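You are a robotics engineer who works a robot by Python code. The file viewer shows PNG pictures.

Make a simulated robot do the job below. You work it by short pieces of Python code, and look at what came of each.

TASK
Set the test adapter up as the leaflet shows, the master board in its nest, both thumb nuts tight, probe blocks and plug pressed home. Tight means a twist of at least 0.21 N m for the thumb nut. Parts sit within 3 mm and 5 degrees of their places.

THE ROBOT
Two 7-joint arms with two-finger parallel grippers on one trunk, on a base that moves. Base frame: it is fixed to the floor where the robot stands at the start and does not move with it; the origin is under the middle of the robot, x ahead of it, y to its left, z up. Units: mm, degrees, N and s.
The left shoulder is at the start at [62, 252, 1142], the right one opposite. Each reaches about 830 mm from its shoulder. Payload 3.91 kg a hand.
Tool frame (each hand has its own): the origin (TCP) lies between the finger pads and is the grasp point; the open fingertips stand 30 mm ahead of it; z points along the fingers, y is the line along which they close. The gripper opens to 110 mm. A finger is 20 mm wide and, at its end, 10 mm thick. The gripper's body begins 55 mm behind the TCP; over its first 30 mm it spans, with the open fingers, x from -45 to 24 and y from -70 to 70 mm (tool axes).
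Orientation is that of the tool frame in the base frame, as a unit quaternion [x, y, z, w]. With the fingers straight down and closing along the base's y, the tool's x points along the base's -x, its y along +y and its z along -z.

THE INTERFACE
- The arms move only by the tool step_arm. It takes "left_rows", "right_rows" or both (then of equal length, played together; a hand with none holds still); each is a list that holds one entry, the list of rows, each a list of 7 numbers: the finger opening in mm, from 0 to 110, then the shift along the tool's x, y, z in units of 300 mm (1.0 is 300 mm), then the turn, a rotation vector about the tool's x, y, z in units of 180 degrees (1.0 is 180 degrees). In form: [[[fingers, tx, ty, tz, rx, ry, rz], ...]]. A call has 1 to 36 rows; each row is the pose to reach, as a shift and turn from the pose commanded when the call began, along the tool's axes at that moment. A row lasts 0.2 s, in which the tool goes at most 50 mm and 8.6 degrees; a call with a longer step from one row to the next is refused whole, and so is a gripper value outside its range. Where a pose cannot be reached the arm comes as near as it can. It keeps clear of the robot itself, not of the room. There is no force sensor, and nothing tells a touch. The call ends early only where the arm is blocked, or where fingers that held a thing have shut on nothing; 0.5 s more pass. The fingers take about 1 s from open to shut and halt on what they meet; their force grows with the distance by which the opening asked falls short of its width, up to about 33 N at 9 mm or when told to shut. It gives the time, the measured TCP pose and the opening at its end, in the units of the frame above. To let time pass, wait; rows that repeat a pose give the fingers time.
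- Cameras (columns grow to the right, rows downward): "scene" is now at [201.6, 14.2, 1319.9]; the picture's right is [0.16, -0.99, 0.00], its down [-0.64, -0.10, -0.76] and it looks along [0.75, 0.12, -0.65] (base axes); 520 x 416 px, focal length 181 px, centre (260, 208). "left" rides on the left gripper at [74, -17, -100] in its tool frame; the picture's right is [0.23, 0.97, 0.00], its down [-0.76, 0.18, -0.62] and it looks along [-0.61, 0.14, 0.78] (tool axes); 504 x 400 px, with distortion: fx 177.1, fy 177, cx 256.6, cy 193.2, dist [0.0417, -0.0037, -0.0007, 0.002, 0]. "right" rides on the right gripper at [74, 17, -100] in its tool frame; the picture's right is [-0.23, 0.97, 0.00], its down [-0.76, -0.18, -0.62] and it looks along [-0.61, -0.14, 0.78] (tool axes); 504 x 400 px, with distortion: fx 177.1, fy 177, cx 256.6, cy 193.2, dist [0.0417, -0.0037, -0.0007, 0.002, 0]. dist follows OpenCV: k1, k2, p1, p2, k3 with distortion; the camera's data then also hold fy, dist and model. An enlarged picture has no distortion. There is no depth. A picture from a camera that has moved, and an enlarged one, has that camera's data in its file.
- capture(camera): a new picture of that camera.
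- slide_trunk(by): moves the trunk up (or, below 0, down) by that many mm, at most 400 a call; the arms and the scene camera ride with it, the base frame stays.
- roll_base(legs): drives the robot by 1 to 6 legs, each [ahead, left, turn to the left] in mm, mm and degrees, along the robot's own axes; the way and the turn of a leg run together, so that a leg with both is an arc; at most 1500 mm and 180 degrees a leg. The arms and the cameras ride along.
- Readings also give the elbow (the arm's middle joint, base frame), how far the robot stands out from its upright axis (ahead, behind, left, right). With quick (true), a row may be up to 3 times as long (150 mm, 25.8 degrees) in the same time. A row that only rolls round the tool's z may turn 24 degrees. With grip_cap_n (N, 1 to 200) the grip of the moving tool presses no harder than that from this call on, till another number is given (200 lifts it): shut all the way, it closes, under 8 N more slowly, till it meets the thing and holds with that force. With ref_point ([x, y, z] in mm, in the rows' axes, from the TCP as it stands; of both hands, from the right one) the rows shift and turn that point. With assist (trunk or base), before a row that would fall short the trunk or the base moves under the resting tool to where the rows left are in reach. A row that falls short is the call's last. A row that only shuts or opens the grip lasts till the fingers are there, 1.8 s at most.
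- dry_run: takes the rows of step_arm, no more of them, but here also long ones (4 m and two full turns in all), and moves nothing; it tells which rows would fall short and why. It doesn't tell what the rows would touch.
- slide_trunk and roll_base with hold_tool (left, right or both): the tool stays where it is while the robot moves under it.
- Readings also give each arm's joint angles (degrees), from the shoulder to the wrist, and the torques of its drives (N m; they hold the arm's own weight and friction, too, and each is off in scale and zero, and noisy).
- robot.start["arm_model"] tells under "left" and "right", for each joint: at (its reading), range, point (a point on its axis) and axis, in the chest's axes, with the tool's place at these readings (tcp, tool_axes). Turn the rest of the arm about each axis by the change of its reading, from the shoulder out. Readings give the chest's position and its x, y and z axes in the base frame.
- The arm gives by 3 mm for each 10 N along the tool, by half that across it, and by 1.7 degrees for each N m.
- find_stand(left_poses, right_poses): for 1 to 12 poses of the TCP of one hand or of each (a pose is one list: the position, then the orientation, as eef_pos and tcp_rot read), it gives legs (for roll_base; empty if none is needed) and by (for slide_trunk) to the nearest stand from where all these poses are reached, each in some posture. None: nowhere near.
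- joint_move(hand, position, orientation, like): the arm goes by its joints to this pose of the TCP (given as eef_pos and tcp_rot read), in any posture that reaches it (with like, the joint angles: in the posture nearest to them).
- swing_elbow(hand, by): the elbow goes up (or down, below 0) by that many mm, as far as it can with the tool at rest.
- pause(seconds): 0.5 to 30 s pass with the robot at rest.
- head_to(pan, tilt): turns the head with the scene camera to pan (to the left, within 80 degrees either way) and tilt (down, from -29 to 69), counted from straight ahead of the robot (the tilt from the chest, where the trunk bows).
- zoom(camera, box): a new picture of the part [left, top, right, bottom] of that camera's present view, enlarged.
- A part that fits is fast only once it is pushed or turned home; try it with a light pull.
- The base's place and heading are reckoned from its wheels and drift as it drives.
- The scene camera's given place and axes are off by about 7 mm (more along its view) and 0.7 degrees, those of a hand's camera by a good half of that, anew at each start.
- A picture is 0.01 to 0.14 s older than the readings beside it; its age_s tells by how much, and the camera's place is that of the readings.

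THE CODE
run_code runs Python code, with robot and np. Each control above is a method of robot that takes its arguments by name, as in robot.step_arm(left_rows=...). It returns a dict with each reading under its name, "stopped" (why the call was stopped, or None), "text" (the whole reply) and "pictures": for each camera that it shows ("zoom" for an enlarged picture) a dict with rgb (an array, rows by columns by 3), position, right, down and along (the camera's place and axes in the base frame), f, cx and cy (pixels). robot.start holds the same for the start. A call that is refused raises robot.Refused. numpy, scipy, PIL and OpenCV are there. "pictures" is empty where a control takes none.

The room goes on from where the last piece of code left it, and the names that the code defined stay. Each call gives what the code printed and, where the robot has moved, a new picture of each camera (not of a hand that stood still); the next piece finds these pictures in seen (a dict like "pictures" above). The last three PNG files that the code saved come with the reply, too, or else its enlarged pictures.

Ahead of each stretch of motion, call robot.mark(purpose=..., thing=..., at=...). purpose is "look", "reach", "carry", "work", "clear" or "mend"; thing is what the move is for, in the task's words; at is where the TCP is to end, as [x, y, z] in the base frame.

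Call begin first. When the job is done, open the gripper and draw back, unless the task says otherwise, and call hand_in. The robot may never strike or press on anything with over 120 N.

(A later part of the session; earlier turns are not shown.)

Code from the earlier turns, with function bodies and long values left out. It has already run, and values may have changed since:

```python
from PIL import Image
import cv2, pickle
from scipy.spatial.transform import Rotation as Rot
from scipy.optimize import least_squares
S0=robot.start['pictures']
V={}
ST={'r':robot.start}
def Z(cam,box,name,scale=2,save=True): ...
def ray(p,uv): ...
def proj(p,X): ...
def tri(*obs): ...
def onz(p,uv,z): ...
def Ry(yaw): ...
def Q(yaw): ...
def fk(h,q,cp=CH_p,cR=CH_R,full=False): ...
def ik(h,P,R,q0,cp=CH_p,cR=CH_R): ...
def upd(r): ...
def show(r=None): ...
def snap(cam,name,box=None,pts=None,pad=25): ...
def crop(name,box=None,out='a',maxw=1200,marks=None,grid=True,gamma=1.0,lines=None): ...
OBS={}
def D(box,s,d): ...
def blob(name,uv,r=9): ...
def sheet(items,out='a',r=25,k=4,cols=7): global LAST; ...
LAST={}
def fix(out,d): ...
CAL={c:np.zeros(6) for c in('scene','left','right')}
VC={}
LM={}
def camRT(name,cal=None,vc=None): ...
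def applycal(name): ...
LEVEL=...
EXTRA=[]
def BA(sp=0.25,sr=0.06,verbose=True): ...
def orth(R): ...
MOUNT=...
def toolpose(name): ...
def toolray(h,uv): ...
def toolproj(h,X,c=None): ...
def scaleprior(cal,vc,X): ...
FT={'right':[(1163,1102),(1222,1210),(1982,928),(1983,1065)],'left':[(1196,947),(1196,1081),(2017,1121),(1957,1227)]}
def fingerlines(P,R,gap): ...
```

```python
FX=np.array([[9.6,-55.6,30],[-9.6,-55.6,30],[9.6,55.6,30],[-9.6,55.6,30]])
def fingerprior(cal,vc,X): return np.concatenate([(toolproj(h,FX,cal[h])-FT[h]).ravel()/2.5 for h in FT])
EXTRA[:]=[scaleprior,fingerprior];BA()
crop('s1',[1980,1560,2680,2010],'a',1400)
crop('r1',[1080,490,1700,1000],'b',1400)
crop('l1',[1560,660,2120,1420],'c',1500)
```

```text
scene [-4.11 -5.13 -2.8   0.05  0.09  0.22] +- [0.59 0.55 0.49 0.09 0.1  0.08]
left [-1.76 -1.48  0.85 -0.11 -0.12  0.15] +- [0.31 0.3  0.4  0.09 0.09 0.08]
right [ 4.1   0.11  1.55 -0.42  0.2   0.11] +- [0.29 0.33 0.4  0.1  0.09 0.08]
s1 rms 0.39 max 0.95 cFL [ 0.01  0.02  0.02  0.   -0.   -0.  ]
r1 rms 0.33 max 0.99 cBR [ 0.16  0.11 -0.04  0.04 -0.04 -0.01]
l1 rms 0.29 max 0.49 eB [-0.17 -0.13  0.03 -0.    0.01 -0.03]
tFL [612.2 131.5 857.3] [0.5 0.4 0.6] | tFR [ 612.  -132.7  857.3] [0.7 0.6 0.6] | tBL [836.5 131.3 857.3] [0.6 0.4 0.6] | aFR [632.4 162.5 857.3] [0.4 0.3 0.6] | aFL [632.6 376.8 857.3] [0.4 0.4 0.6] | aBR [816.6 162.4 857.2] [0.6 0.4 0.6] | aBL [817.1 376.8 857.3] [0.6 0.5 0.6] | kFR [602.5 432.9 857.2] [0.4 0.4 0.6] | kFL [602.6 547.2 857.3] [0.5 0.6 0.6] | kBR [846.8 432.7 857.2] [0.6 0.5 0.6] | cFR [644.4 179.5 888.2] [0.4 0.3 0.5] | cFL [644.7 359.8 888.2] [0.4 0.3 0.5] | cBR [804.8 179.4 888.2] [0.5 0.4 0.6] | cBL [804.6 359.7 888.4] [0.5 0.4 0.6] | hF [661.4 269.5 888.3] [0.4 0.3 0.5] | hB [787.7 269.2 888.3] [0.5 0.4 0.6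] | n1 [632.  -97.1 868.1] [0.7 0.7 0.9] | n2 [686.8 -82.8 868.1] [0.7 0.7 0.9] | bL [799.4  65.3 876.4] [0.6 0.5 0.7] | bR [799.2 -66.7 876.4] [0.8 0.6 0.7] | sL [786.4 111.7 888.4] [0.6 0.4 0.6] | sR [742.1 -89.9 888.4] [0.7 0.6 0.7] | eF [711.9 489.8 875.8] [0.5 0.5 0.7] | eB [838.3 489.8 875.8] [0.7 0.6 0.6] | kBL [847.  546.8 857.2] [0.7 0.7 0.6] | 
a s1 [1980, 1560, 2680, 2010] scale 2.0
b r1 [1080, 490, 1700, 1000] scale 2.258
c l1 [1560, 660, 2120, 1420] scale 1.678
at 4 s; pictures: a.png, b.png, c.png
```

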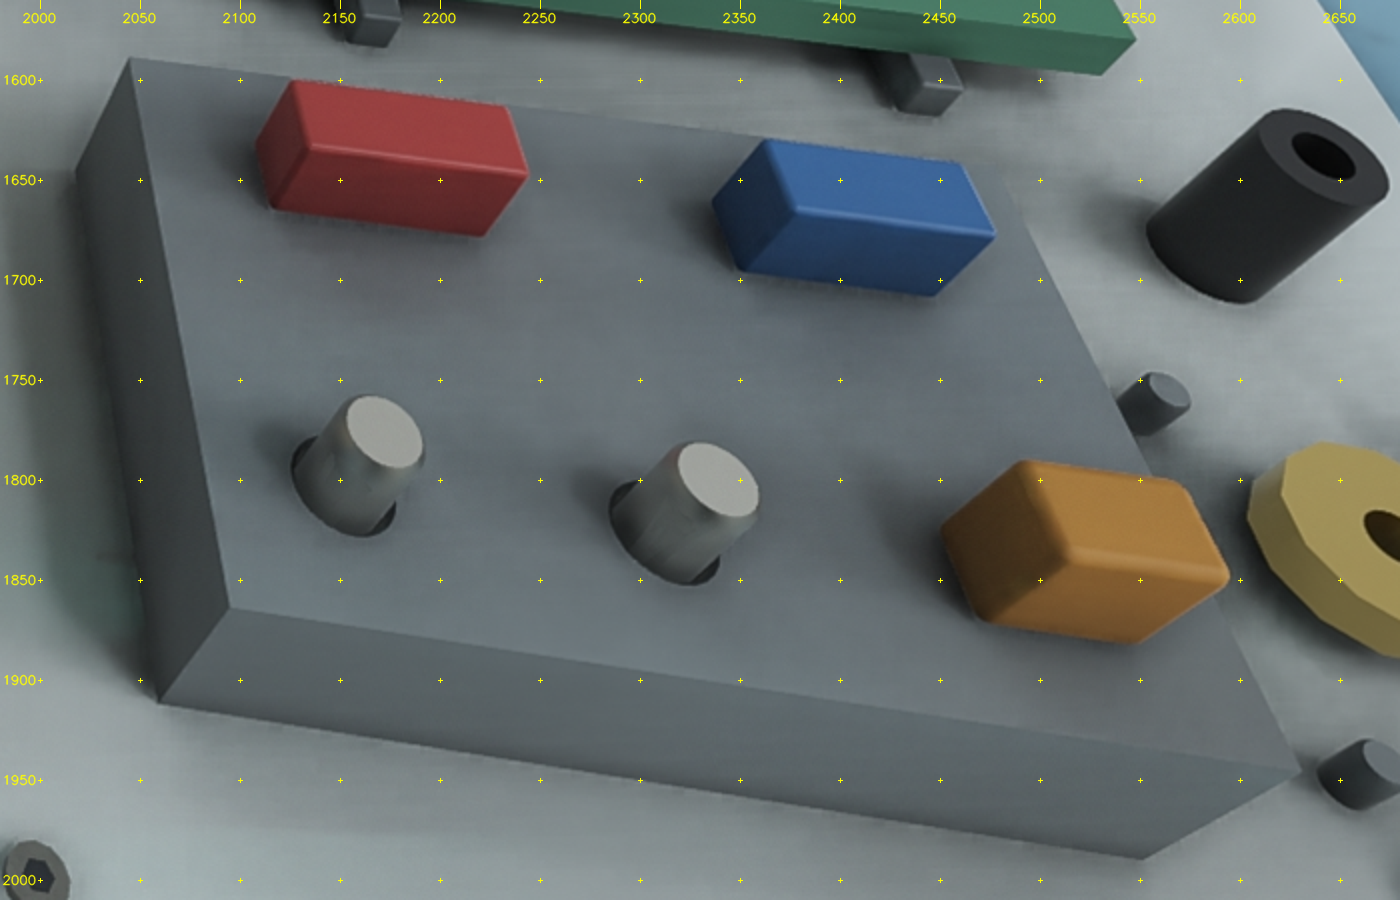

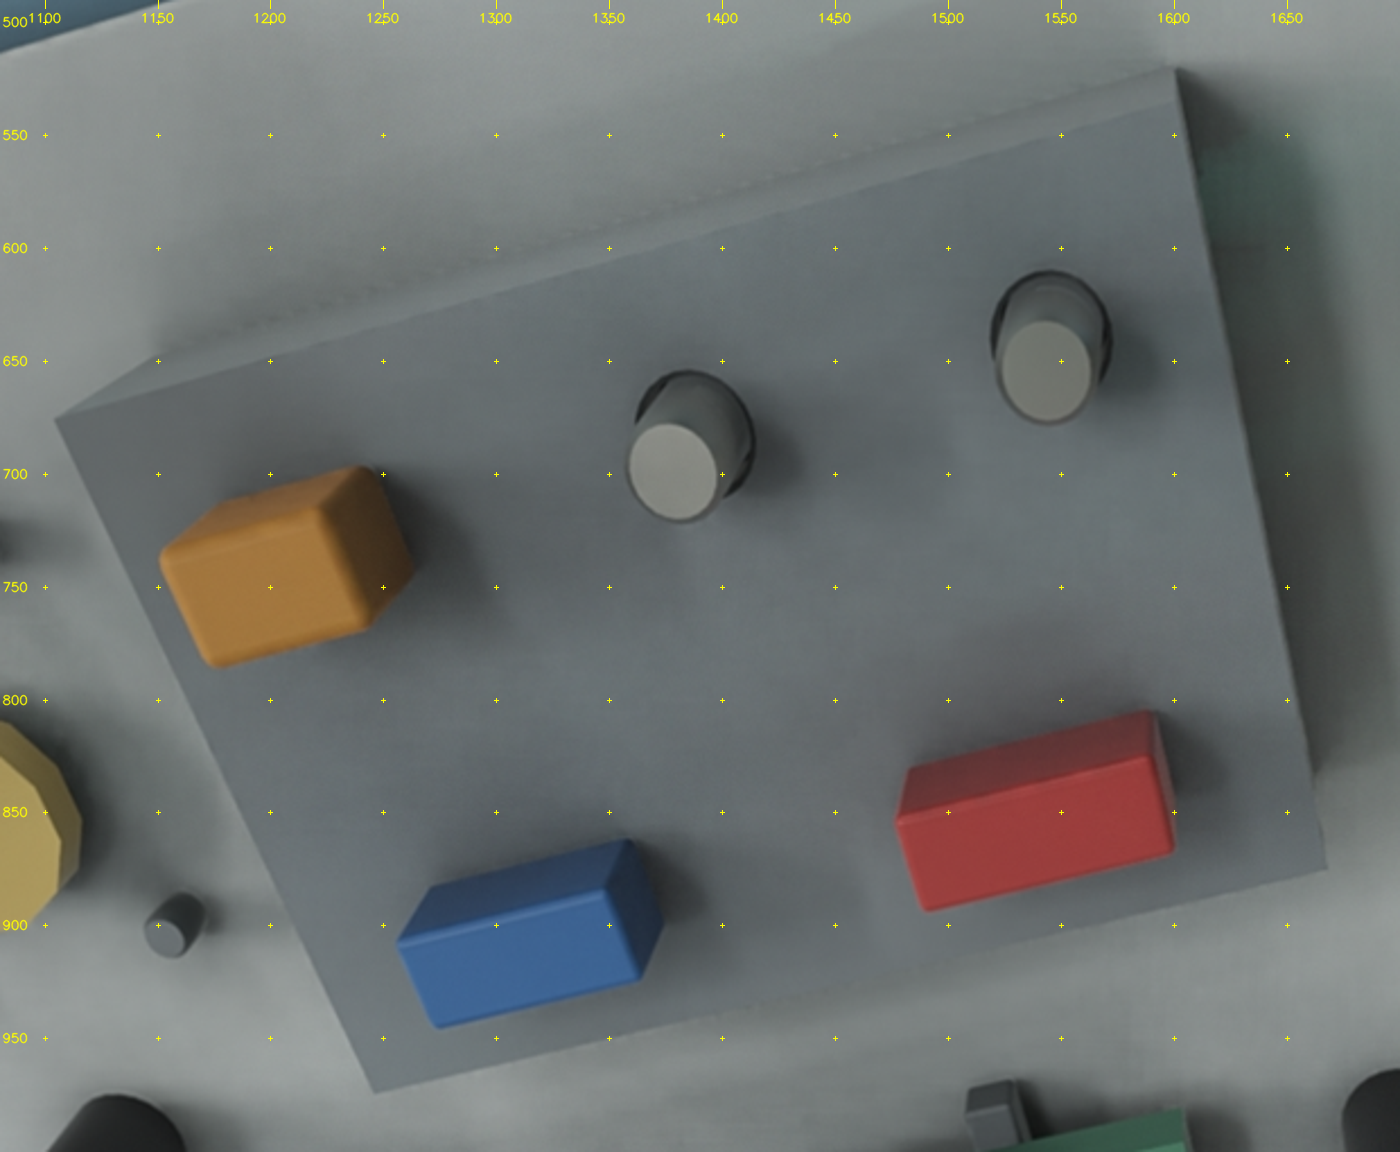

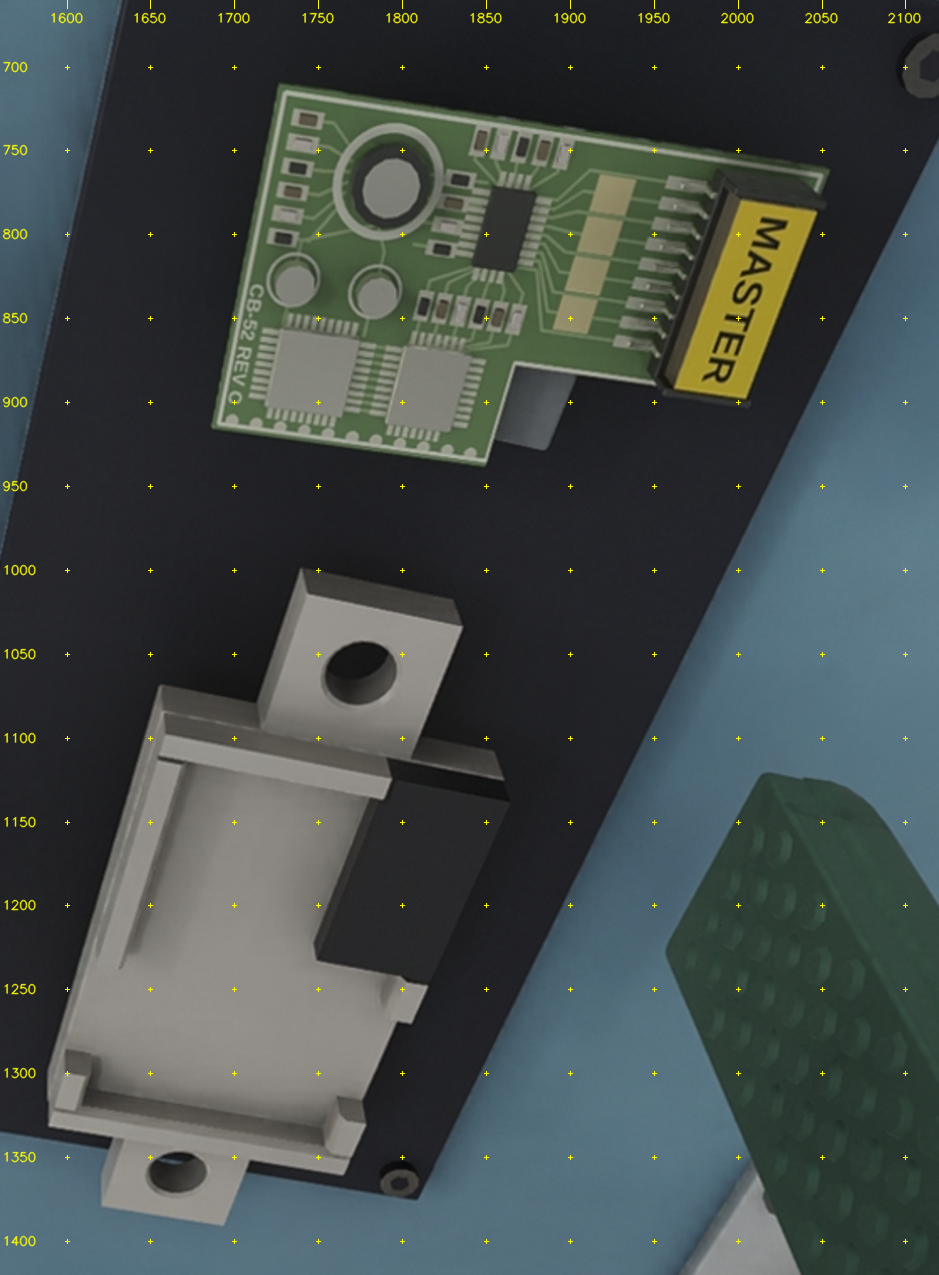

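```python
A=lambda x,y:('s1',(1980+x/2,1560+y/2));B=lambda x,y:('r1',(1080+x/2.258,490+y/2.258))
for n,a,b in [('pin1',(384.5,432),(1046,370)),('pin2',(718.5,479),(672.5,471)),('blkFL',(229,606),(1178,100)),('blkFR',(1299,772),(54,418)),('blkBL',(130,57),(1328,868)),
 ('redFL',(308,146),(1153,755)),('redFR',(530,172),(895,821)),('redBL',(292,78),(1177,853)),('redBR',(508,105),(924,913)),
 ('bluFL',(794,207),(605,887)),('bluFR',(998,234),(396,942)),('bluBL',(765,138),(642,981)),('bluBR',(961,163),(437,1031)),
 ('orFL',(1068,556),(320,510)),('orFR',(1233,579),(157,553)),('orBL',(1023,458),(372,630)),('orBR',(1184,481),(210,671))]:
    print(n,tri(A(*a),B(*b)))
def circ(c,r,n=48):
    a=np.linspace(0,2*np.pi,n+1);return np.array(c,float)+np.stack([r*np.cos(a),r*np.sin(a),0*a],1)
def ortho(name,c,half,z=None,k=10,out=None,gamma=1,lines=None,step=5):
    """top view: up=+x, left=+y"""
    hx,hy=(half,half) if np.isscalar(half) else half;z=c[2] if z is None else z
    xs=c[0]+hx-(np.arange(int(2*hx*k))+.5)/k;ys=c[1]+hy-(np.arange(int(2*hy*k))+.5)/k
    X=np.stack(np.broadcast_arrays(xs[:,None],ys[None,:],z),-1);uv=proj(name,X).astype(np.float32)-0.5
    im=cv2.remap(V[name]['img'],uv[...,0],uv[...,1],cv2.INTER_CUBIC)
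    if gamma!=1: im=(255*(im/255.)**gamma).astype(np.uint8)
    for x in np.arange(np.ceil((c[0]-hx)/step)*step,c[0]+hx,step):
        r=int((c[0]+hx-x)*k);cv2.putText(im,'%d'%x,(1,r+4),0,0.38,(255,255,0),1,cv2.LINE_AA)
        for y in np.arange(np.ceil((c[1]-hy)/step)*step,c[1]+hy,step):
            q=int((c[1]+hy-y)*k);cv2.drawMarker(im,(q,r),(255,255,0),cv2.MARKER_CROSS,3,1);cv2.putText(im,'%d'%y,(q-11,11),0,0.38,(255,255,0),1,cv2.LINE_AA)
    for l in lines or []:
        l=np.array(l);cv2.polylines(im,[np.round((np.stack([(c[1]+hy-l[:,1])*k,(c[0]+hx-l[:,0])*k],1)-.5)*16).astype(np.int32)],False,(255,0,0),1,cv2.LINE_AA,4)
    cv2.putText(im,'%s z%.1f'%(name,z),(30,im.shape[0]-5),0,0.45,(0,255,255),1,cv2.LINE_AA)
    if out: Image.fromarray(im).save(out+'.png')
    return im
def tile(ims,out,cols=3):
    h=max(i.shape[0] for i in ims);w=max(i.shape[1] for i in ims);cols=min(cols,len(ims))
    T=np.zeros((h*((len(ims)+cols-1)//cols),w*cols,3),np.uint8)
    for j,i in enumerate(ims): T[j//cols*h:j//cols*h+i.shape[0],j%cols*w:j%cols*w+i.shape[1]]=i
    Image.fromarray(T).save(out+'.png')
p1=tri(A(384.5,432),B(1046,370))[0];p2=tri(A(718.5,479),B(672.5,471))[0]
tile([ortho(n,c,12,k=16) for c in(LM['hF'],[674,205,888.3]) for n in('s1','r1','l1')]+[ortho('r1',p1,12,k=16),ortho('s1',p1,12,k=16),ortho('r1',LM['hB'],12,k=16)],'a')
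sheet([('s1','stL',np.array([648+495/.6472,1204+120/.6472])),('r1','stL',np.array([688+1296/.6826,116+460/.6826])),('l1','stL',np.array([100+814/.7634,140+800/.7634])),('s1','stR',np.array([648+740/.6472,1204+147/.6472])),('r1','stR',np.array([688+921/.6826,116+543/.6826])),('l1','stR',np.array([100+356/.7634,140+720/.7634]))],'b',r=50,k=4,cols=3)
crop('s1',[700,1260,1300,1820],'c',1500)
```

```text
pin1 (array([659.2,  89.4, 910.3]), [0.0, 0.0])
pin2 (array([659.1,  44.4, 910.5]), [0.0, 0.0])
blkFL (array([639.3, 109.7, 892.5]), [0.1, 0.1])
blkFR (array([639.2, -30.8, 891.6]), [0.0, 0.0])
blkBL (array([729.2, 109.3, 892.7]), [0.1, 0.1])
redFL (array([702.9,  91.3, 912.7]), [0.1, 0.1])
redFR (array([703.2,  57.8, 912.8]), [0.0, 0.0])
redBL (array([715.3,  91.2, 912.7]), [0.2, 0.2])
redBR (array([715.4,  57.7, 912.5]), [0.1, 0.1])
bluFL (array([702.5,  19.5, 913.5]), [0.2, 0.2])
bluFR (array([702.9,  -9.9, 912.9]), [0.0, 0.0])
bluBL (array([715.4,  18.9, 912.3]), [0.2, 0.2])
bluBR (array([715.6, -10.3, 911.8]), [0.2, 0.2])
orFL (array([652.6,   4.7, 916.1]), [0.1, 0.1])
orFR (array([652.4, -15.5, 916.6]), [0.0, 0.0])
orBL (array([665.9,   4.5, 915.8]), [0.3, 0.3])
orBR (array([665.8, -16.3, 915.7]), [0.2, 0.2])
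c s1 [700, 1260, 1300, 1820] scale 2.277
at 4 s; pictures: a.png, b.png, c.png
```

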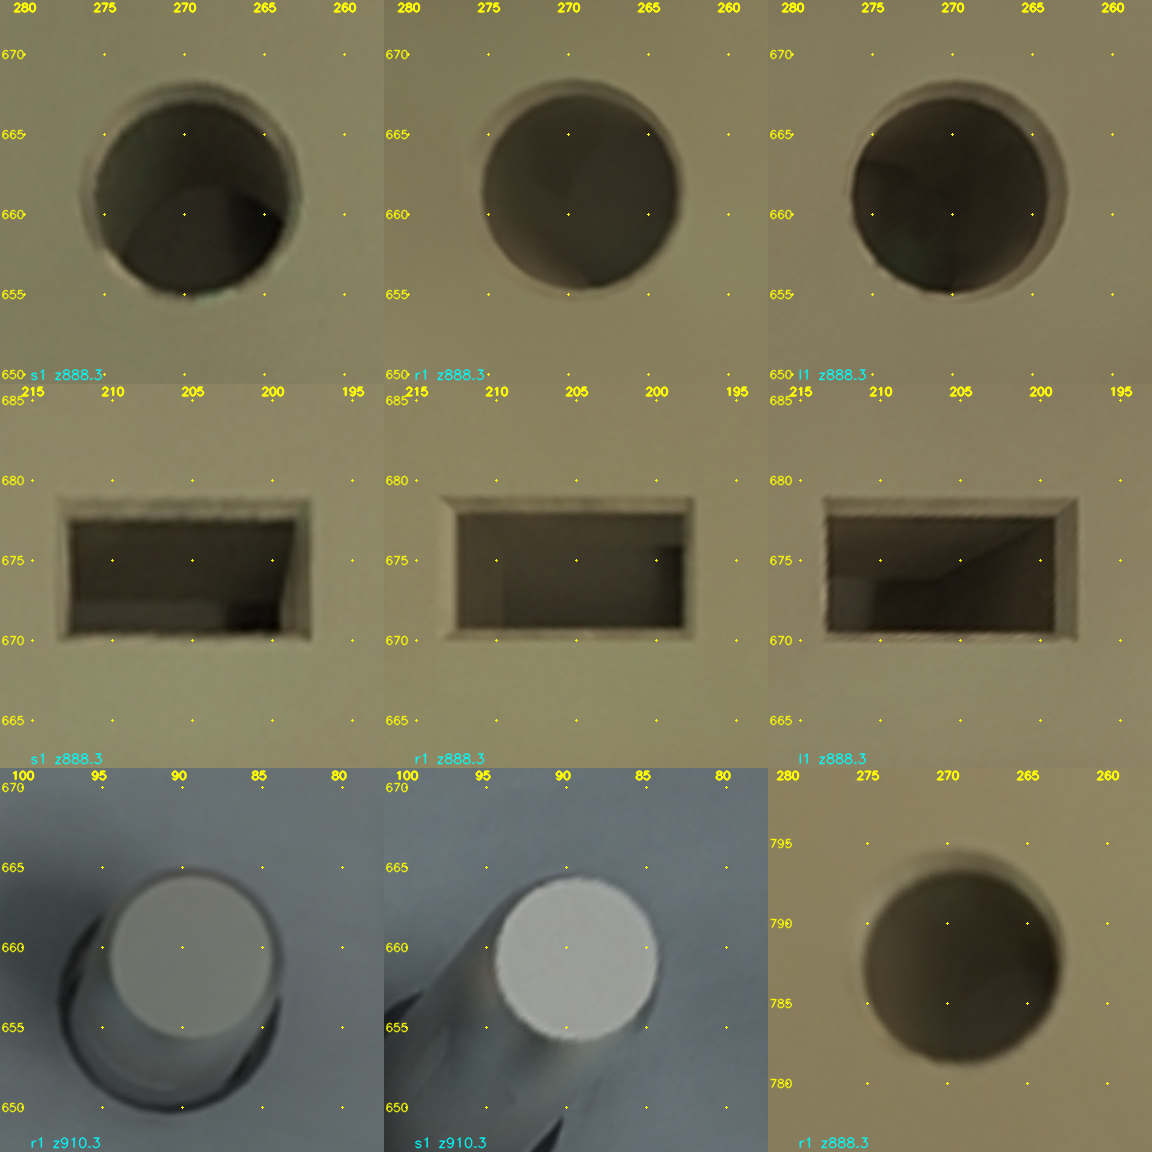

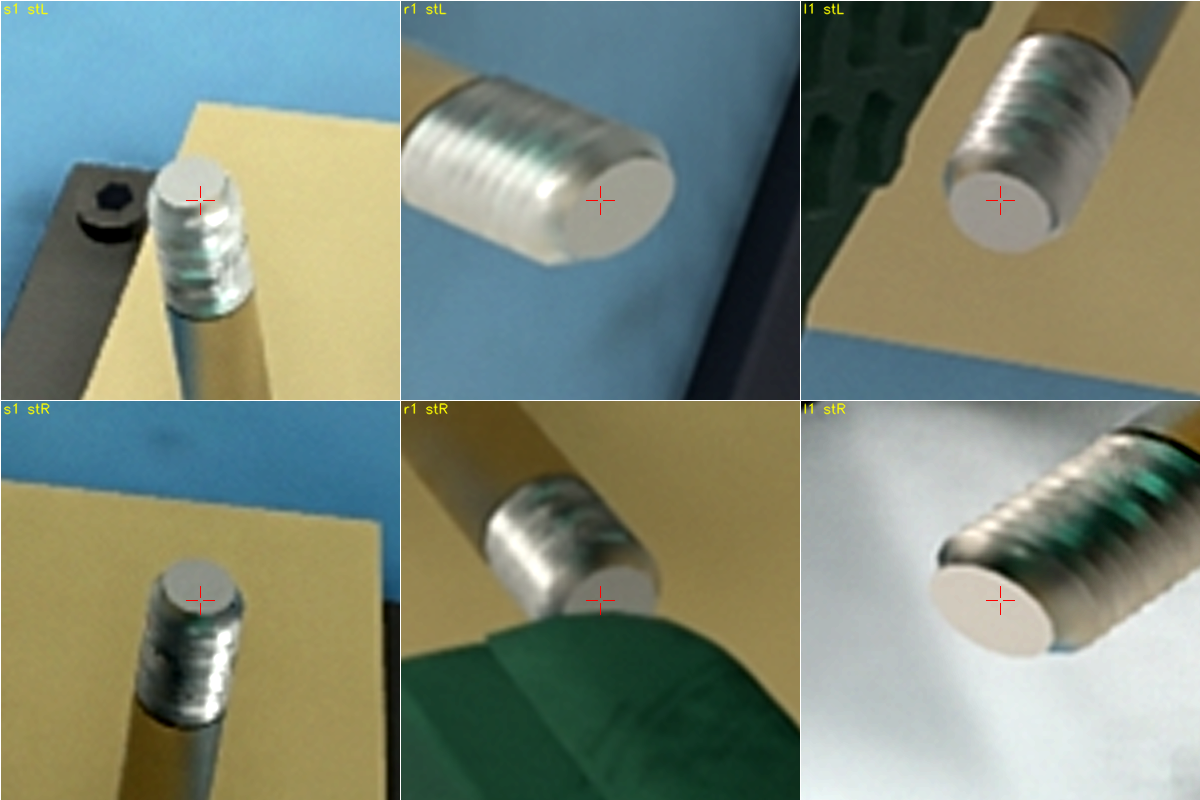

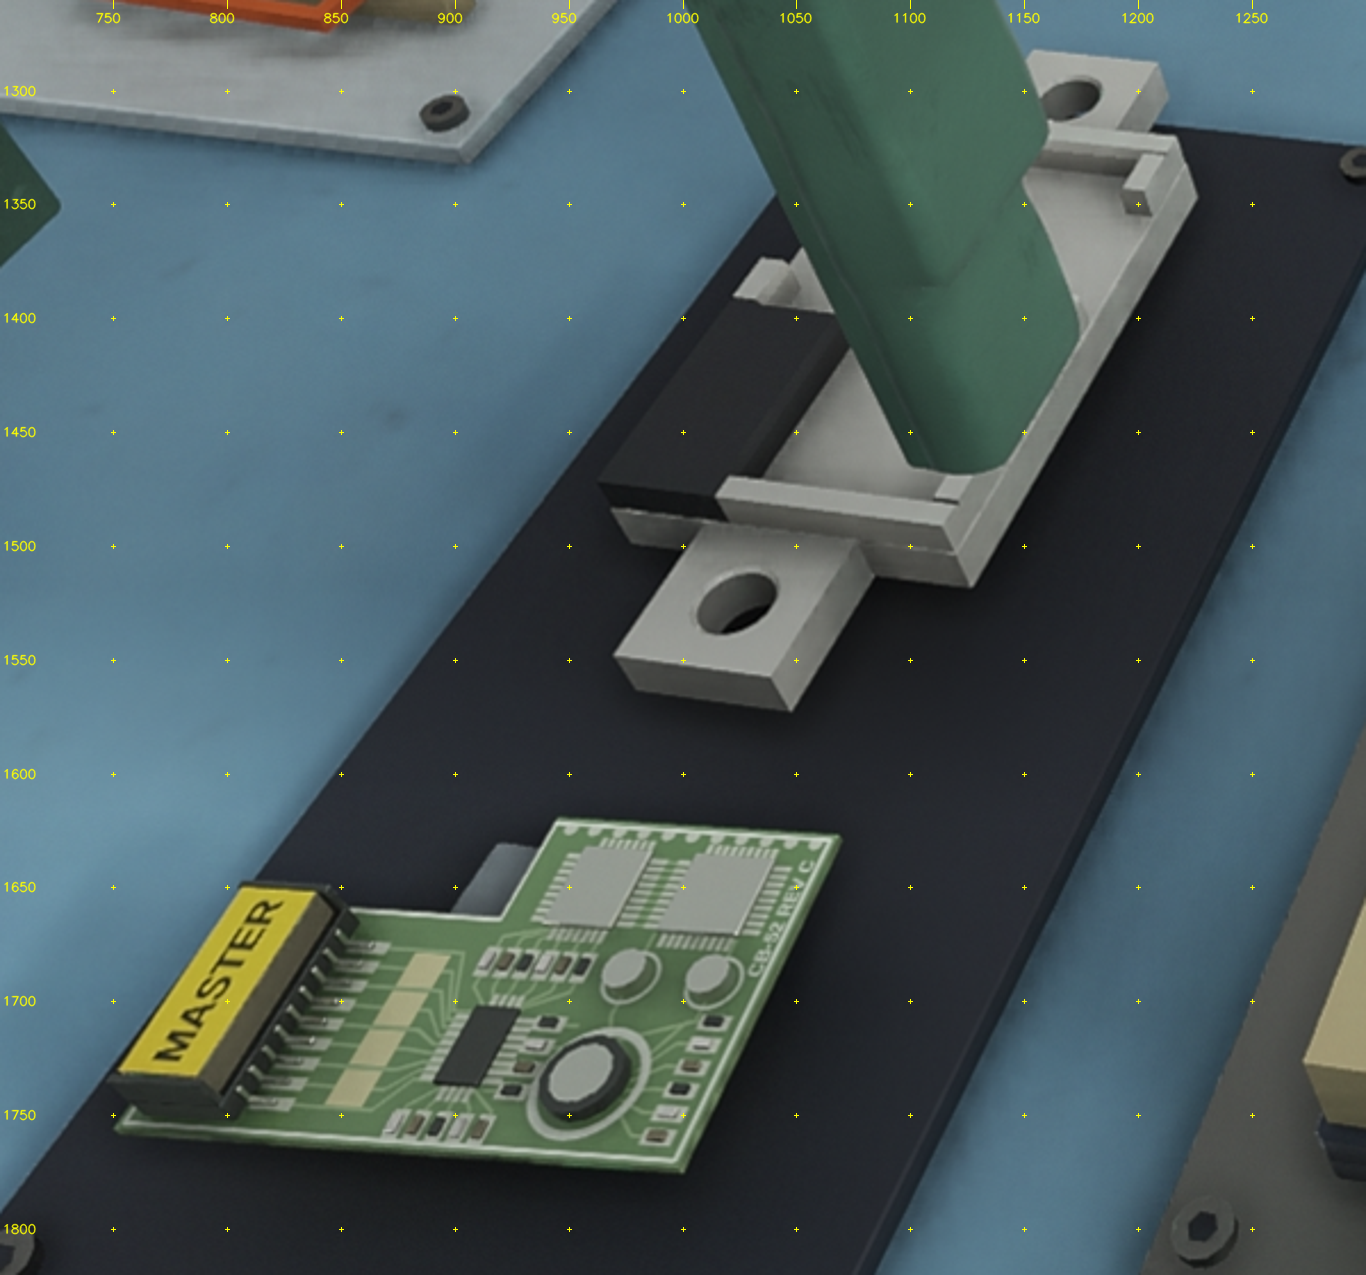

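```python
fix('b',[(192,181),(621,209),(1001,213),(199,586),(992,611)])
for k in('stL','stR'): print(k,tri(*[(n,OBS[n][k]) for n in OBS if k in OBS[n]]))
A=lambda x,y:('s1',(700+x/2.277,1260+y/2.277));B=lambda x,y:('l1',(1560+x/1.678,660+y/1.678))
for n,a,b in [('pFR',(683,1171),(279,86)),('pFL',(113,1132),(830,170)),('pBR',(843,835),(211,428)),('pBL',(556,817),(487,466)),('pIn',(500,915),(517,368)),('labFL',(119,1072),(817,208)),('labBR',(320,892),(671,391)),
 ('earFL',(613,655),(463,628)),('earFR',(771,678),(307,594)),('earFRb',(792,712),(301,568)),('nFRb',(973,587),(160,684)),('nFRt',(942,513),(164,733)),('dkFL',(597,483),(511,802)),('nBRt',(1177,137),(48,1125)),('earBR',(1158,63),(101,1206))]:
    print(n,tri(A(*a),B(*b)))
def yawof(R,near=0):
    y=np.degrees(np.arctan2(-R[0,1],R[1,1]));return y+360*np.round((near-y)/360)
def tiltof(R): return np.degrees([R[1,2],-R[0,2]])   # rotation about base x,y
def RR(yaw,tilt=(0,0)): return cv2.Rodrigues(np.radians([tilt[0],tilt[1],0.]))[0]@Ry(yaw)
CMD={}
for h in('left','right'):
    P,R=toolpose(h[0]+'1');CMD[h]=np.r_[P,yawof(R),tiltof(R),110.];print(h,CMD[h].round(2))
def W(p=None,yaw=None,g=None,v=220,z=None,d=None,tilt=None,w=41,t=0): return dict(p=p,yaw=yaw,g=g,v=v,z=z,d=d,tilt=tilt,w=w,t=t)
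def plan(h,wps,smooth=0.4):
    s=CMD[h].copy();K=[s.copy()];T=[0]
    for w in wps:
        e=s.copy()
        if w['p'] is not None: e[:len(w['p'])]=w['p']
        if w['z'] is not None: e[2]=w['z']
        if w['d'] is not None: e[:3]+=w['d']
        if w['yaw'] is not None: e[3]=w['yaw']
        if w['tilt'] is not None: e[4:6]=w['tilt']
        if w['g'] is not None: e[6]=w['g']
        T.append(T[-1]+max(np.linalg.norm(e[:3]-s[:3])/w['v'],np.linalg.norm(e[3:6]-s[3:6])/w['w'],w['t'],1e-3));K.append(e);s=e
    K=np.array(K);T=np.array(T);tot=T[-1]+smooth;n=max(1,int(np.ceil(tot/0.2-1e-6)))
    out=[]
    for t in np.arange(1,n+1)*tot/n:
        ts=t-np.linspace(0,smooth,21);out.append([np.interp(ts,T,K[:,j]).mean() for j in range(7)])
    return np.array(out)
def rows(h,S):
    c=CMD[h];Rc=RR(c[3],c[4:6]);out=[]
    for s in S:
        rv=Rot.from_matrix(Rc.T@RR(s[3],s[4:6])).as_rotvec()/np.pi
        out.append([float(np.clip(s[6],0,110))]+(Rc.T@(s[:3]-c[:3])/300).tolist()+rv.tolist())
    return [out]
LOG=[]
def rep(h):
    r=ST['r'];R=Rot.from_quat(r[h+'_tcp_rot']).as_matrix()
    print(h,'t',r['clock'],'stop',r['stopped'],'cmd',CMD[h].round(1),'err',(np.array(r[h+'_eef_pos'])-CMD[h][:3]).round(1),'yaw %.1f'%yawof(R,CMD[h][3]),'tilt',tiltof(R).round(1),'gap',r[h+'_finger_gap'],'\n   q',r[h+'_joint angles'],'tau',r[h+'_joint torques'],'chest',r['chest position'])
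def play(SS,dry=False,quiet=False,**kw):
    n=max(len(S) for S in SS.values())
    SS={h:np.vstack([S]+[S[-1:]]*(n-len(S))) for h,S in SS.items()}
    if dry:
        idx=np.unique(np.linspace(0,n-1,min(n,36)).round().astype(int))
        print(n,'rows:',robot.dry_run(**{h+'_rows':rows(h,S[idx]) for h,S in SS.items()})['text']);return
    k=int(np.ceil(n/36))
    for idx in np.array_split(np.arange(n),k):
        r=upd(robot.step_arm(**{h+'_rows':rows(h,S[idx]) for h,S in SS.items()},**kw))
        for h,S in SS.items(): CMD[h]=S[idx[-1]].copy()
        LOG.append(({h:c.copy() for h,c in CMD.items()},{a:b for a,b in r.items() if a!='pictures'}))
        if r['stopped']: print('STOPPED',r['text']);raise RuntimeError('stopped')
    if not quiet:
        for h in SS: rep(h)
    return r
def go(h,*wps,smooth=0.4,**kw): return play({h:plan(h,wps,smooth)},**kw)
def grip(h,g,**kw):
    s=CMD[h].copy();s[6]=g;return play({h:s[None]},**kw)
def camtool(h):
    c=robot.capture(camera=h)['pictures'][h];t,Rm=MOUNT[h];R=orth(np.stack([c['right'],c['down'],c['along']],1))@Rm.T
    return np.r_[c['position']-R@t,yawof(R,CMD[h][3]),tiltof(R)]
go('right',W([659.2,89.4,955],0,30,tilt=(0,0)),dry=True)
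robot.mark(purpose='reach',thing='first locating pin',at=[659.2,89.4,926])
r=go('right',W([659.2,89.4,955],0,30,tilt=(0,0)));print(r['text'])
print(camtool('right').round(2),camtool('left').round(2))
```

```text
stL (array([742.8, 335.7, 946.5]), [0.2, 0.1, 0.1])
stR (array([742.6, 203.4, 946.5]), [0.0, 0.0])
pFR (array([624.8, 449.2, 868.9]), [0.1, 0.1])
pFL (array([617.4, 533.2, 870.2]), [0.2, 0.2])
pBR (array([676.6, 453. , 870.3]), [0.1, 0.1])
pBL (array([672.2, 499.1, 871.8]), [0.0, 0.0])
pIn (array([655.9, 498.1, 871. ]), [0.0, 0.0])
labFL (array([620.8, 528.3, 882.7]), [0.0, 0.0])
labBR (array([650.8, 519.5, 881.6]), [0.1, 0.1])
earFL (array([698.7, 503.9, 876.7]), [0.1, 0.1])
earFR (array([698.7, 475.9, 876.1]), [0.1, 0.1])
earFRb (array([698.8, 475.9, 866. ]), [0.1, 0.1])
nFRb (array([726.4, 457.4, 866.5]), [0.1, 0.1])
nFRt (array([725.5, 456.7, 887.3]), [1.0, 1.0])
dkFL (array([727. , 522.5, 882.9]), [0.0, 0.0])
nBRt (array([822.9, 457.6, 883.7]), [0.2, 0.2])
earBR (array([850.5, 475.6, 876.7]), [0.0, 0.0])
left [ 644.71  423.8  1061.21   -0.26   -0.13   -0.17  110.  ]
right [ 679.86   93.39 1123.54   -0.34    0.12   -0.17  110.  ]
6 rows: every row is in reach
right t 6.0 stop None cmd [659.2  89.4 955.    0.    0.    0.   30. ] err [-0.6  0.8  0.7] yaw 0.2 tilt [-0.3  0.2] gap 29.8 
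   q [136.3, 36.5, -87.2, 123.9, -74.6, 93.2, -92.5] tau [9.79, -0.42, 4.68, -2.37, -0.07, -0.01, 0.11] chest [325.9, 213.6, 1063.4]
clock: 6.0
left_eef_pos: [644.1, 423.2, 1061.3]
left_tcp_rot: [0.002, 1.0, -0.002, 0.001]
left_finger_gap: 109.9
left_joint angles: [132.6, 47.5, -62.0, 122.7, 116.6, -114.8, 83.0]
left_joint torques: [13.79, -1.6, 6.6, -3.7, 0.04, 0.06, -0.2]
left_elbow: [585.2, 692.2, 1108.7]
right_eef_pos: [658.6, 90.2, 955.7]
right_tcp_rot: [-0.002, 1.0, -0.003, -0.002]
right_finger_gap: 29.8
right_joint angles: [136.3, 36.5, -87.2, 123.9, -74.6, 93.2, -92.5]
right_joint torques: [9.79, -0.42, 4.68, -2.37, -0.07, -0.01, 0.11]
right_elbow: [621.1, -214.3, 1121.4]
right joints allow a turn about the tool's z of: [270.0, -80.0]
trunk travel left (down, up): [-315.0, 199.0]
robot x, y, heading: [266.6, 216.0, -0.3]
stands out: [447.0, 313.0, 554.0, 489.0]
chest position: [325.9, 213.6, 1063.4]
chest axes: [[0.841, -0.004, -0.541], [0.0048, 1.0, 0.0], [0.541, -0.0026, 0.841]]
head pan, tilt: [9.0, 40.4]
[658.04  89.71 955.4    0.17  -0.35   0.23] [ 645.2   424.59 1061.57   -0.11   -0.09   -0.15]
at 6 s; pictures: scene, right
```

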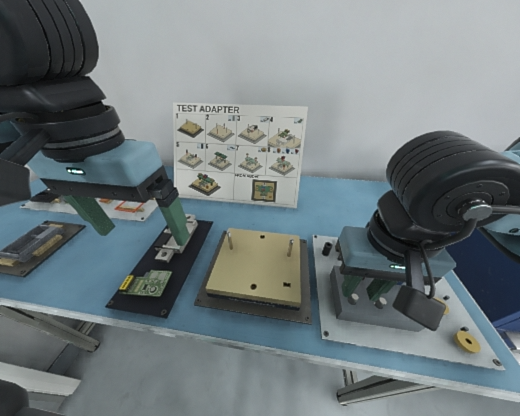

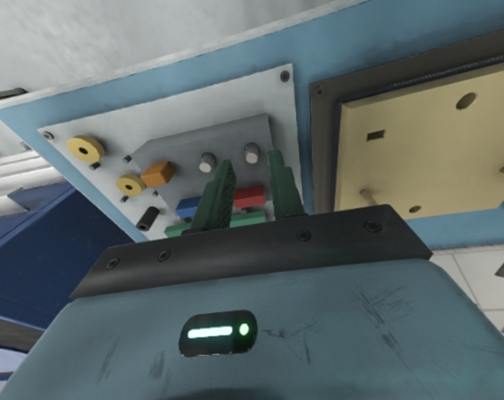

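```python
from scipy.ndimage import map_coordinates, gaussian_filter1d
CIRC={k:(1.95,0,1) for k in LEVEL[0]}
CIRC.update(n1=(4.0,0,1),n2=(4.0,0,1),sL=(4.4,0,1),sR=(4.4,0,1),hF=(6.25,-0.6,1),hB=(6.25,-0.6,1))
def sample(name,X):
    uv=proj(name,X).astype(np.float32)-0.5;return cv2.remap(V[name]['img'],uv[...,0],uv[...,1],cv2.INTER_LINEAR).astype(np.float32)
def findcirc(name,c,r,sign=1,search=2.5,band=0.6):
    c=np.array(c,float);k=10;hs=r+search+1.5;n=int(hs*k);g=np.arange(-n,n+1)/k
    im=sample(name,np.stack(np.broadcast_arrays(c[0]+g[:,None],c[1]+g[None,:],c[2]),-1))
    if (im.sum(2)==0).mean()>0.05: return None,0,0
    im=np.log(cv2.GaussianBlur(im.mean(2),(0,0),1.5)+10)
    m=int((r+1.2)*k);gg=np.arange(-m,m+1)/k;rr=np.hypot(gg[:,None],gg[None,:]);ker=(np.tanh((rr-r)/0.25)).astype(np.float32);mask=(abs(rr-r)<1.2).astype(np.float32)
    sc=np.nan_to_num(cv2.matchTemplate(im,sign*ker,cv2.TM_CCOEFF_NORMED,mask=mask),nan=0,posinf=0,neginf=0);i,j=np.unravel_index(sc.argmax(),sc.shape)
    cc=np.array([i+m,j+m],float);a=np.linspace(0,2*np.pi,72,endpoint=False);u=np.stack([np.cos(a),np.sin(a)],1);rs=np.arange(r-band,r+band,0.02)*k
    P=cc+u[:,None]*rs[None,:,None];pr=gaussian_filter1d(map_coordinates(im,[P[...,0],P[...,1]],order=3,mode='nearest'),3,axis=1,order=1,mode='nearest')*sign
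    e=cc+u*rs[pr.argmax(1)][:,None]
    s=least_squares(lambda x:np.linalg.norm(e-x[:2],axis=1)-x[2],[*cc,r*k],loss='soft_l1',f_scale=1.0)
    return c+np.r_[(s.x[:2]-n)/k,0],float(sc.max()),s.x[2]/k
def edgeline(name,A_,B_,w=3.0):
    a,b=proj(name,A_),proj(name,B_);L=np.linalg.norm(b-a);t=(b-a)/L;n=np.array([-t[1],t[0]])
    s=np.linspace(0,L,40);o=np.arange(-w-2,w+2.01,0.1);P=(a+s[:,None,None]*t+o[None,:,None]*n).astype(np.float32)-0.5
    im=cv2.remap(V[name]['img'],P[...,0],P[...,1],cv2.INTER_CUBIC).astype(np.float32)
    if (im.sum(2)==0).any(): return None
    gr=np.linalg.norm(gaussian_filter1d(gaussian_filter1d(im,1.5,axis=0),7,axis=1,order=1,mode='nearest'),axis=2)[:,20:-20]*10;j=gr.argmax(1);off=o[20:-20][j]
    md=np.median(off)
    if np.percentile(gr.max(1),20)<4 or np.percentile(abs(off-md),80)>0.6 or abs(md)>w-0.3: return None
    return n,n@a+md
CORN={'cFR':('cFL','cBR'),'cFL':('cFR','cBL'),'cBR':('cBL','cFR'),'cBL':('cBR','cFL')}
def pnp(name,sp=0.45,sr=0.08):
    ks=[k for k in OBS.get(name,{}) if k in LM]
    if not ks: return {}
    X=np.array([LM[k] for k in ks]);uv=np.array([OBS[name][k] for k in ks])
    def f(e):
        p,R=camRT(name,None,e);q=(X-p)@R;return np.r_[(1080*q[:,:2]/q[:,2:]+[1600,1250]-uv).ravel()/0.8,e/np.array([sp]*3+[sr]*3)]
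    s=least_squares(f,np.zeros(6),loss='soft_l1',f_scale=2.5);VC[name]=s.x;applycal(name)
    return dict(zip(ks,(np.linalg.norm(s.fun[:-6].reshape(-1,2),axis=1)*0.8).round(1).tolist()))
def inview(name,X,m=10):
    v=V[name]
    if (X-v['position'])@v['along']<30: return False
    u=proj(name,X);e=v['ext'];return e[0]+m<u[0]<e[2]-m and e[1]+m<u[1]<e[3]-m
def locate(name,out=None,thr=0.8,skip=()):
    OBS[name]={}
    for k,(r,dz,sg) in CIRC.items():
        if k in skip or k not in LM or not inview(name,LM[k]): continue
        c,sc,rr=findcirc(name,LM[k]+[0,0,dz],r,sg)
        if c is not None and sc>thr and abs(rr-r)<0.35: OBS[name][k]=proj(name,c-[0,0,dz])
    pnp(name)
    for k,nb in CORN.items():
        if k in skip or not inview(name,LM[k]): continue
        ls=[]
        for b in nb:
            t=LM[b]-LM[k];t/=np.linalg.norm(t);ls.append(edgeline(name,LM[k]+1.5*t,LM[k]+14*t,4))
        if all(l is not None for l in ls): OBS[name][k]=np.linalg.solve([l[0] for l in ls],[l[1] for l in ls])
    res=pnp(name)
    bad=[k for k in res if res[k]>5]
    if bad and len(res)-len(bad)>=3:
        for k in bad: del OBS[name][k]
        res=pnp(name)
    print(name,res,'dropped',bad,'vc',VC.get(name,np.zeros(6)).round(2))
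    if V[name]['cam']!='scene':
        h=V[name]['cam'];P,R=toolpose(name);V[name].setdefault('cmd',CMD[h].copy());c=V[name]['cmd'];s=np.r_[P,yawof(R,c[3]),tiltof(R)];print('  tool',s.round(2),'minus cmd',(s-c[:6]).round(2))
    if out: sheet([(name,k,uv) for k,uv in OBS[name].items()],out,r=50,k=2)
snap('right','r2',[30,55,504,235]);locate('r2','a')
snap('scene','s2',[100,200,515,375]);locate('s2','b')
BA(0.45,0.08,False)
print(toolpose('r2')[0],findcirc('r2',p1,5.1,-1),findcirc('r1',p1,5.1,-1),findcirc('s1',p1,5.1,-1))
crop('r2',[1150,850,1950,1400],'c',1200,lines=fingerlines(*toolpose('r2'),30)+[circ(p1,5.1)],gamma=.7)
```

```text
r2 {'tFL': 0.3, 'tFR': 0.5, 'aFR': 0.5, 'n1': 0.2, 'n2': 0.4, 'sR': 0.4, 'hF': 0.4, 'hB': 1.8, 'cBL': 1.1} dropped [] vc [ 0.24 -0.01  0.25  0.06 -0.05  0.02]
  tool [658.37  89.84 955.69   0.2   -0.29   0.19] minus cmd [-0.83  0.44  0.69  0.2  -0.29  0.19]
s2 {'tFL': 0.2, 'tFR': 0.2, 'tBL': 0.2, 'aFR': 0.1, 'aFL': 0.1, 'aBR': 0.3, 'aBL': 0.4, 'kFR': 0.3, 'kFL': 0.2, 'kBR': 0.6, 'n1': 0.1, 'sL': 0.1, 'hF': 0.3, 'hB': 0.8, 'cFR': 0.1, 'cFL': 0.5, 'cBR': 0.4} dropped [] vc [ 0.12  0.03 -0.01 -0.    0.   -0.01]
scene [-3.97 -5.1  -2.78  0.02  0.06  0.2 ] +- [0.62 0.58 0.57 0.08 0.1  0.08]
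left [-1.82 -1.46  0.93 -0.11 -0.09  0.12] +- [0.33 0.31 0.4  0.1  0.1  0.09]
right [ 3.93  0.16  1.48 -0.41  0.25  0.08] +- [0.28 0.3  0.4  0.09 0.08 0.08]
r1 rms 0.39 max 0.97 cBR [ 0.21  0.13 -0.22  0.02 -0.03 -0.03]
l1 rms 0.28 max 0.54 cBR [-0.48 -0.26  0.06  0.    0.02 -0.04]
r2 rms 0.28 max 0.53 hB [ 0.22  0.07  0.1   0.03 -0.03  0.01]
s2 rms 0.22 max 0.40 kBR [ 0.09  0.03  0.02 -0.    0.   -0.01]
[658.32577949  89.84715975 955.53546656] (array([659.1859454,  89.3641556, 910.3      ]), 0.9361433386802673, np.float64(5.068344844586088)) (array([659.22641431,  89.42053116, 910.3       ]), 0.7613574862480164, np.float64(5.04832015639932)) (array([659.07685109,  89.38431945, 910.3       ]), 0.9107008576393127, np.float64(5.08891063498396))
c r2 [1150, 850, 1950, 1400] scale 1.5
at 6 s; pictures: a.png, b.png, c.png
```

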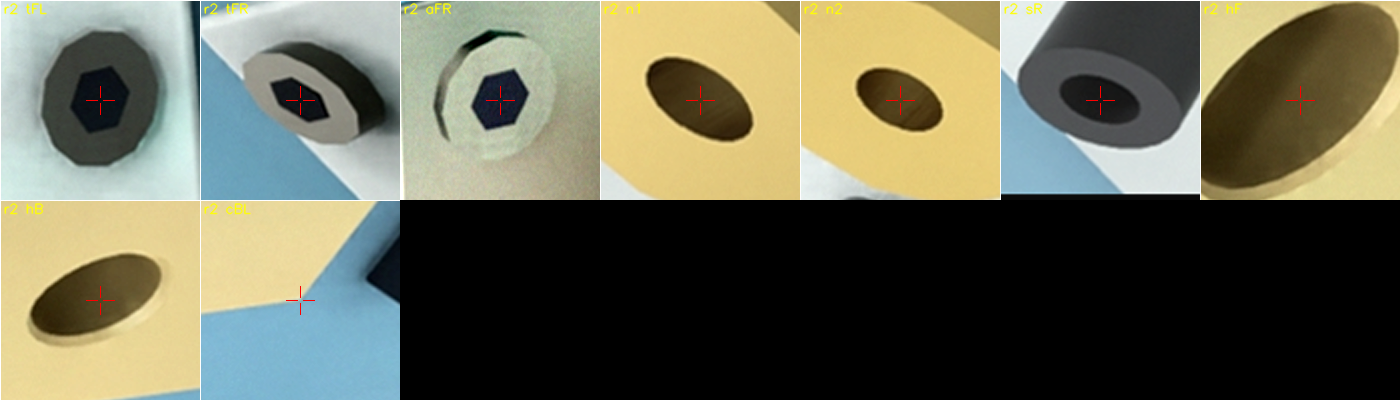

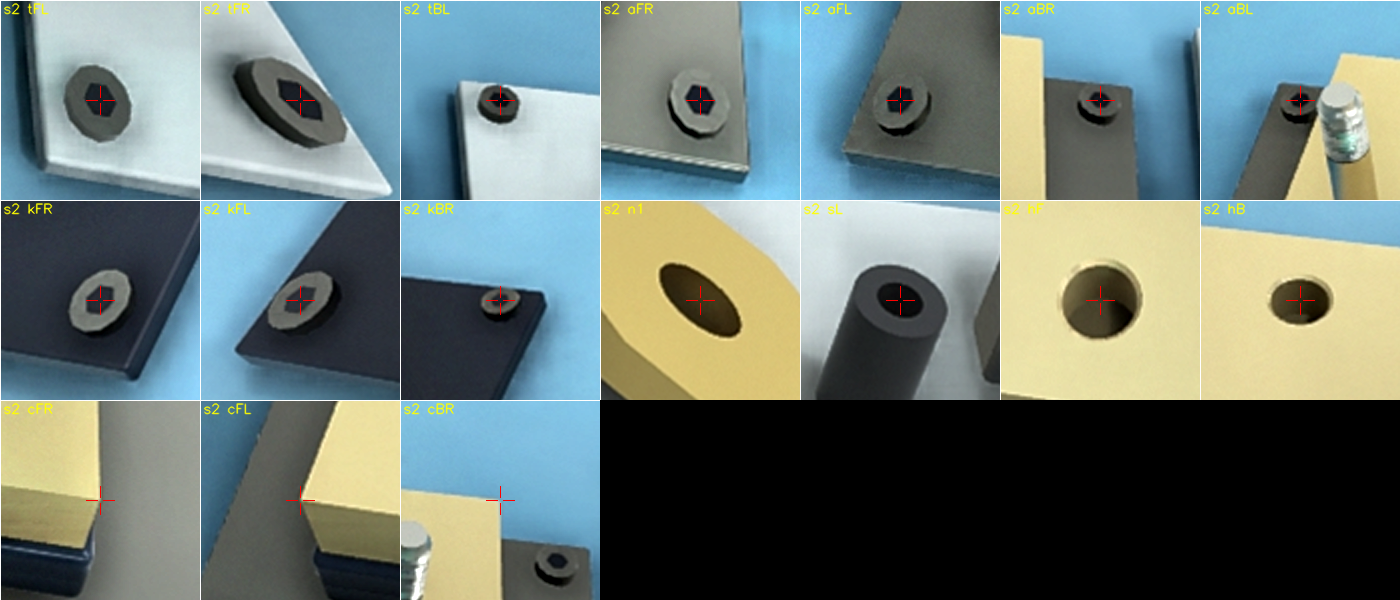

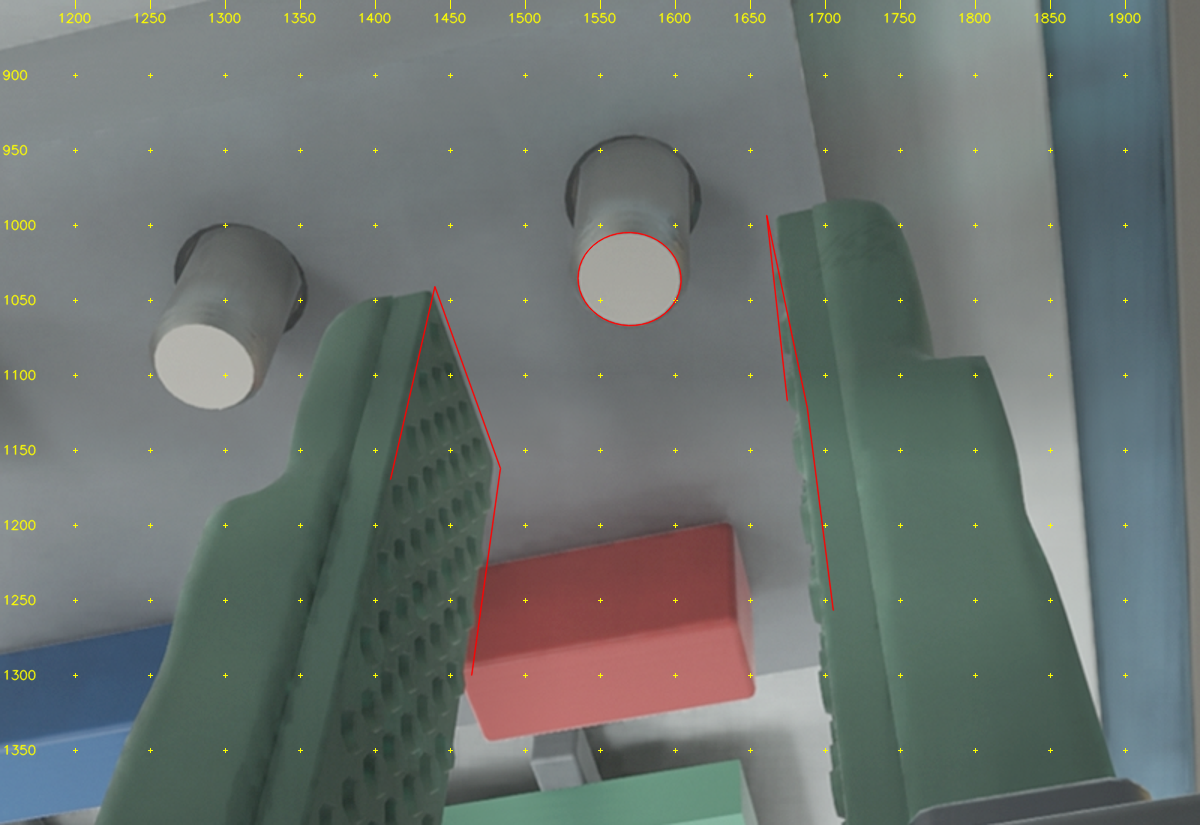

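```python
for k in('hF','hB'): OBS['r2'].pop(k,None);CIRC.pop(k)
CIRC.update(stL=(3.0,0,-1),stR=(3.0,0,-1))
BA(0.45,0.08,False);print(LM['hF'],LM['hB'],findcirc('l1',LM['stL'],3.0,-1))
def anchor(name):
    h=V[name]['cam'];P,R=toolpose(name);CMD[h][:6]=np.r_[P,yawof(R,CMD[h][3]),tiltof(R)]
anchor('r2')
go('right',W([659.2,89.4,926],0,24,tilt=(0,0),v=80))
grip('right',0)
snap('right','r3',[30,55,504,235]);locate('r3')
assert 8<ST['r']['right_finger_gap']<13
robot.mark(purpose='carry',thing='first locating pin',at=[787.7,269.2,926])
go('right',W(z=968,v=90),W([690,258,968]),W([*LM['hB'][:2],950],v=160))
snap('right','r4',[0,0,504,235]);locate('r4','a')
snap('scene','s4',[180,200,340,340]);locate('s4')
snap('left','l4',[0,5,355,225]);locate('l4')
def around(name,X,r=150):
    u=proj(name,X);return [u[0]-r,u[1]-r,u[0]+r,u[1]+r]
tile([crop(n,around(n,LM['hB']+[0,0,15],r),None,800) for n,r in[('r4',170),('s4',90)]]+[crop('r3',around('r3',p1,170),None,800)],'b')
```

```text
scene [-3.92 -5.07 -2.77  0.04  0.06  0.2 ] +- [0.62 0.58 0.57 0.08 0.1  0.08]
left [-1.82 -1.48  0.93 -0.11 -0.09  0.12] +- [0.33 0.31 0.4  0.1  0.1  0.09]
right [ 3.94  0.07  1.47 -0.44  0.25  0.08] +- [0.28 0.31 0.4  0.1  0.08 0.08]
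r1 rms 0.34 max 0.96 cBR [ 0.24  0.11 -0.19  0.03 -0.01 -0.03]
l1 rms 0.27 max 0.53 cBR [-0.46 -0.28  0.07  0.    0.01 -0.04]
r2 rms 0.19 max 0.34 aFR [ 0.18  0.12  0.06  0.02 -0.05  0.01]
s2 rms 0.25 max 0.59 hB [ 0.09  0.02  0.02  0.    0.   -0.01]
[661.23305865 269.42235704 888.30572428] [787.52505835 269.2886365  888.16110907] (array([742.41460898, 335.70363452, 946.54052351]), 0.6939684748649597, np.float64(3.0341078797495813))
right t 7.2 stop None cmd [659.2  89.4 926.    0.    0.    0.   24. ] err [ 2.9  0.8 -1.2] yaw -0.1 tilt [ 0.1 -0. ] gap 23.9 
   q [133.9, 37.2, -90.2, 125.2, -79.0, 90.1, -92.1] tau [10.07, 0.46, 4.96, -1.81, 0.01, 0.04, 0.13] chest [326.0, 213.6, 1063.2]
right t 7.8 stop None cmd [659.2  89.4 926.    0.    0.    0.    0. ] err [ 2.8  0.7 -1.2] yaw -0.1 tilt [ 0.1 -0. ] gap 10.6 
   q [133.9, 37.2, -90.2, 125.2, -79.0, 90.1, -92.1] tau [9.83, -0.17, 5.01, -2.14, -0.02, 0.04, 0.08] chest [326.0, 213.6, 1063.2]
r3 {'tFL': 0.1, 'aFR': 0.5, 'n1': 0.3, 'n2': 0.3} dropped [] vc [ 0.51  0.51  0.13  0.09 -0.06 -0.05]
  tool [660.39  89.09 924.92  -0.17   0.11  -0.02] minus cmd [ 1.19 -0.31 -1.08 -0.17  0.11 -0.02]
right t 10.7 stop None cmd [787.5 269.3 950.    0.    0.    0.    0. ] err [ 2.2 -1.2 -1.5] yaw -0.1 tilt [ 0.1 -0. ] gap 10.6 
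   q [134.3, 1.0, -90.8, 73.8, -78.8, 92.5, -107.2] tau [13.31, 3.29, 5.14, -1.82, -0.07, -0.02, 0.11] chest [326.7, 214.3, 1063.5]
r4 {'tBL': 0.5, 'aBL': 1.4, 'kBR': 0.9, 'sL': 0.2, 'cBR': 0.8, 'cBL': 0.4} dropped [] vc [ 0.74  0.53 -0.49  0.01 -0.02 -0.  ]
  tool [789.11 268.05 948.18  -0.13   0.11  -0.  ] minus cmd [ 1.58 -1.24 -1.82 -0.13  0.11 -0.  ]
s4 {'tFL': 0.2, 'tBL': 0.1, 'aFR': 0.0, 'aFL': 0.1, 'aBR': 0.2, 'aBL': 0.3, 'kBR': 0.5, 'sL': 0.1, 'cFR': 0.1, 'cFL': 0.3, 'cBR': 0.2} dropped [] vc [ 0.1   0.07 -0.02  0.01  0.   -0.01]
l4 {'tFL': 0.3, 'tBL': 0.5, 'aFR': 0.2, 'aFL': 0.0, 'aBL': 0.5, 'kFR': 0.3, 'kFL': 0.3, 'kBR': 0.5, 'kBL': 0.4, 'sL': 0.2, 'cFR': 0.3, 'cFL': 0.4, 'cBR': 0.4, 'cBL': 0.4} dropped [] vc [-0.16 -0.67 -1.14 -0.04  0.12 -0.15]
  tool [ 644.88  423.55 1060.16   -0.28   -0.12   -0.03] minus cmd [ 0.17 -0.25 -1.04 -0.02  0.01  0.14]
at 11 s; pictures: scene, right, a.png
```

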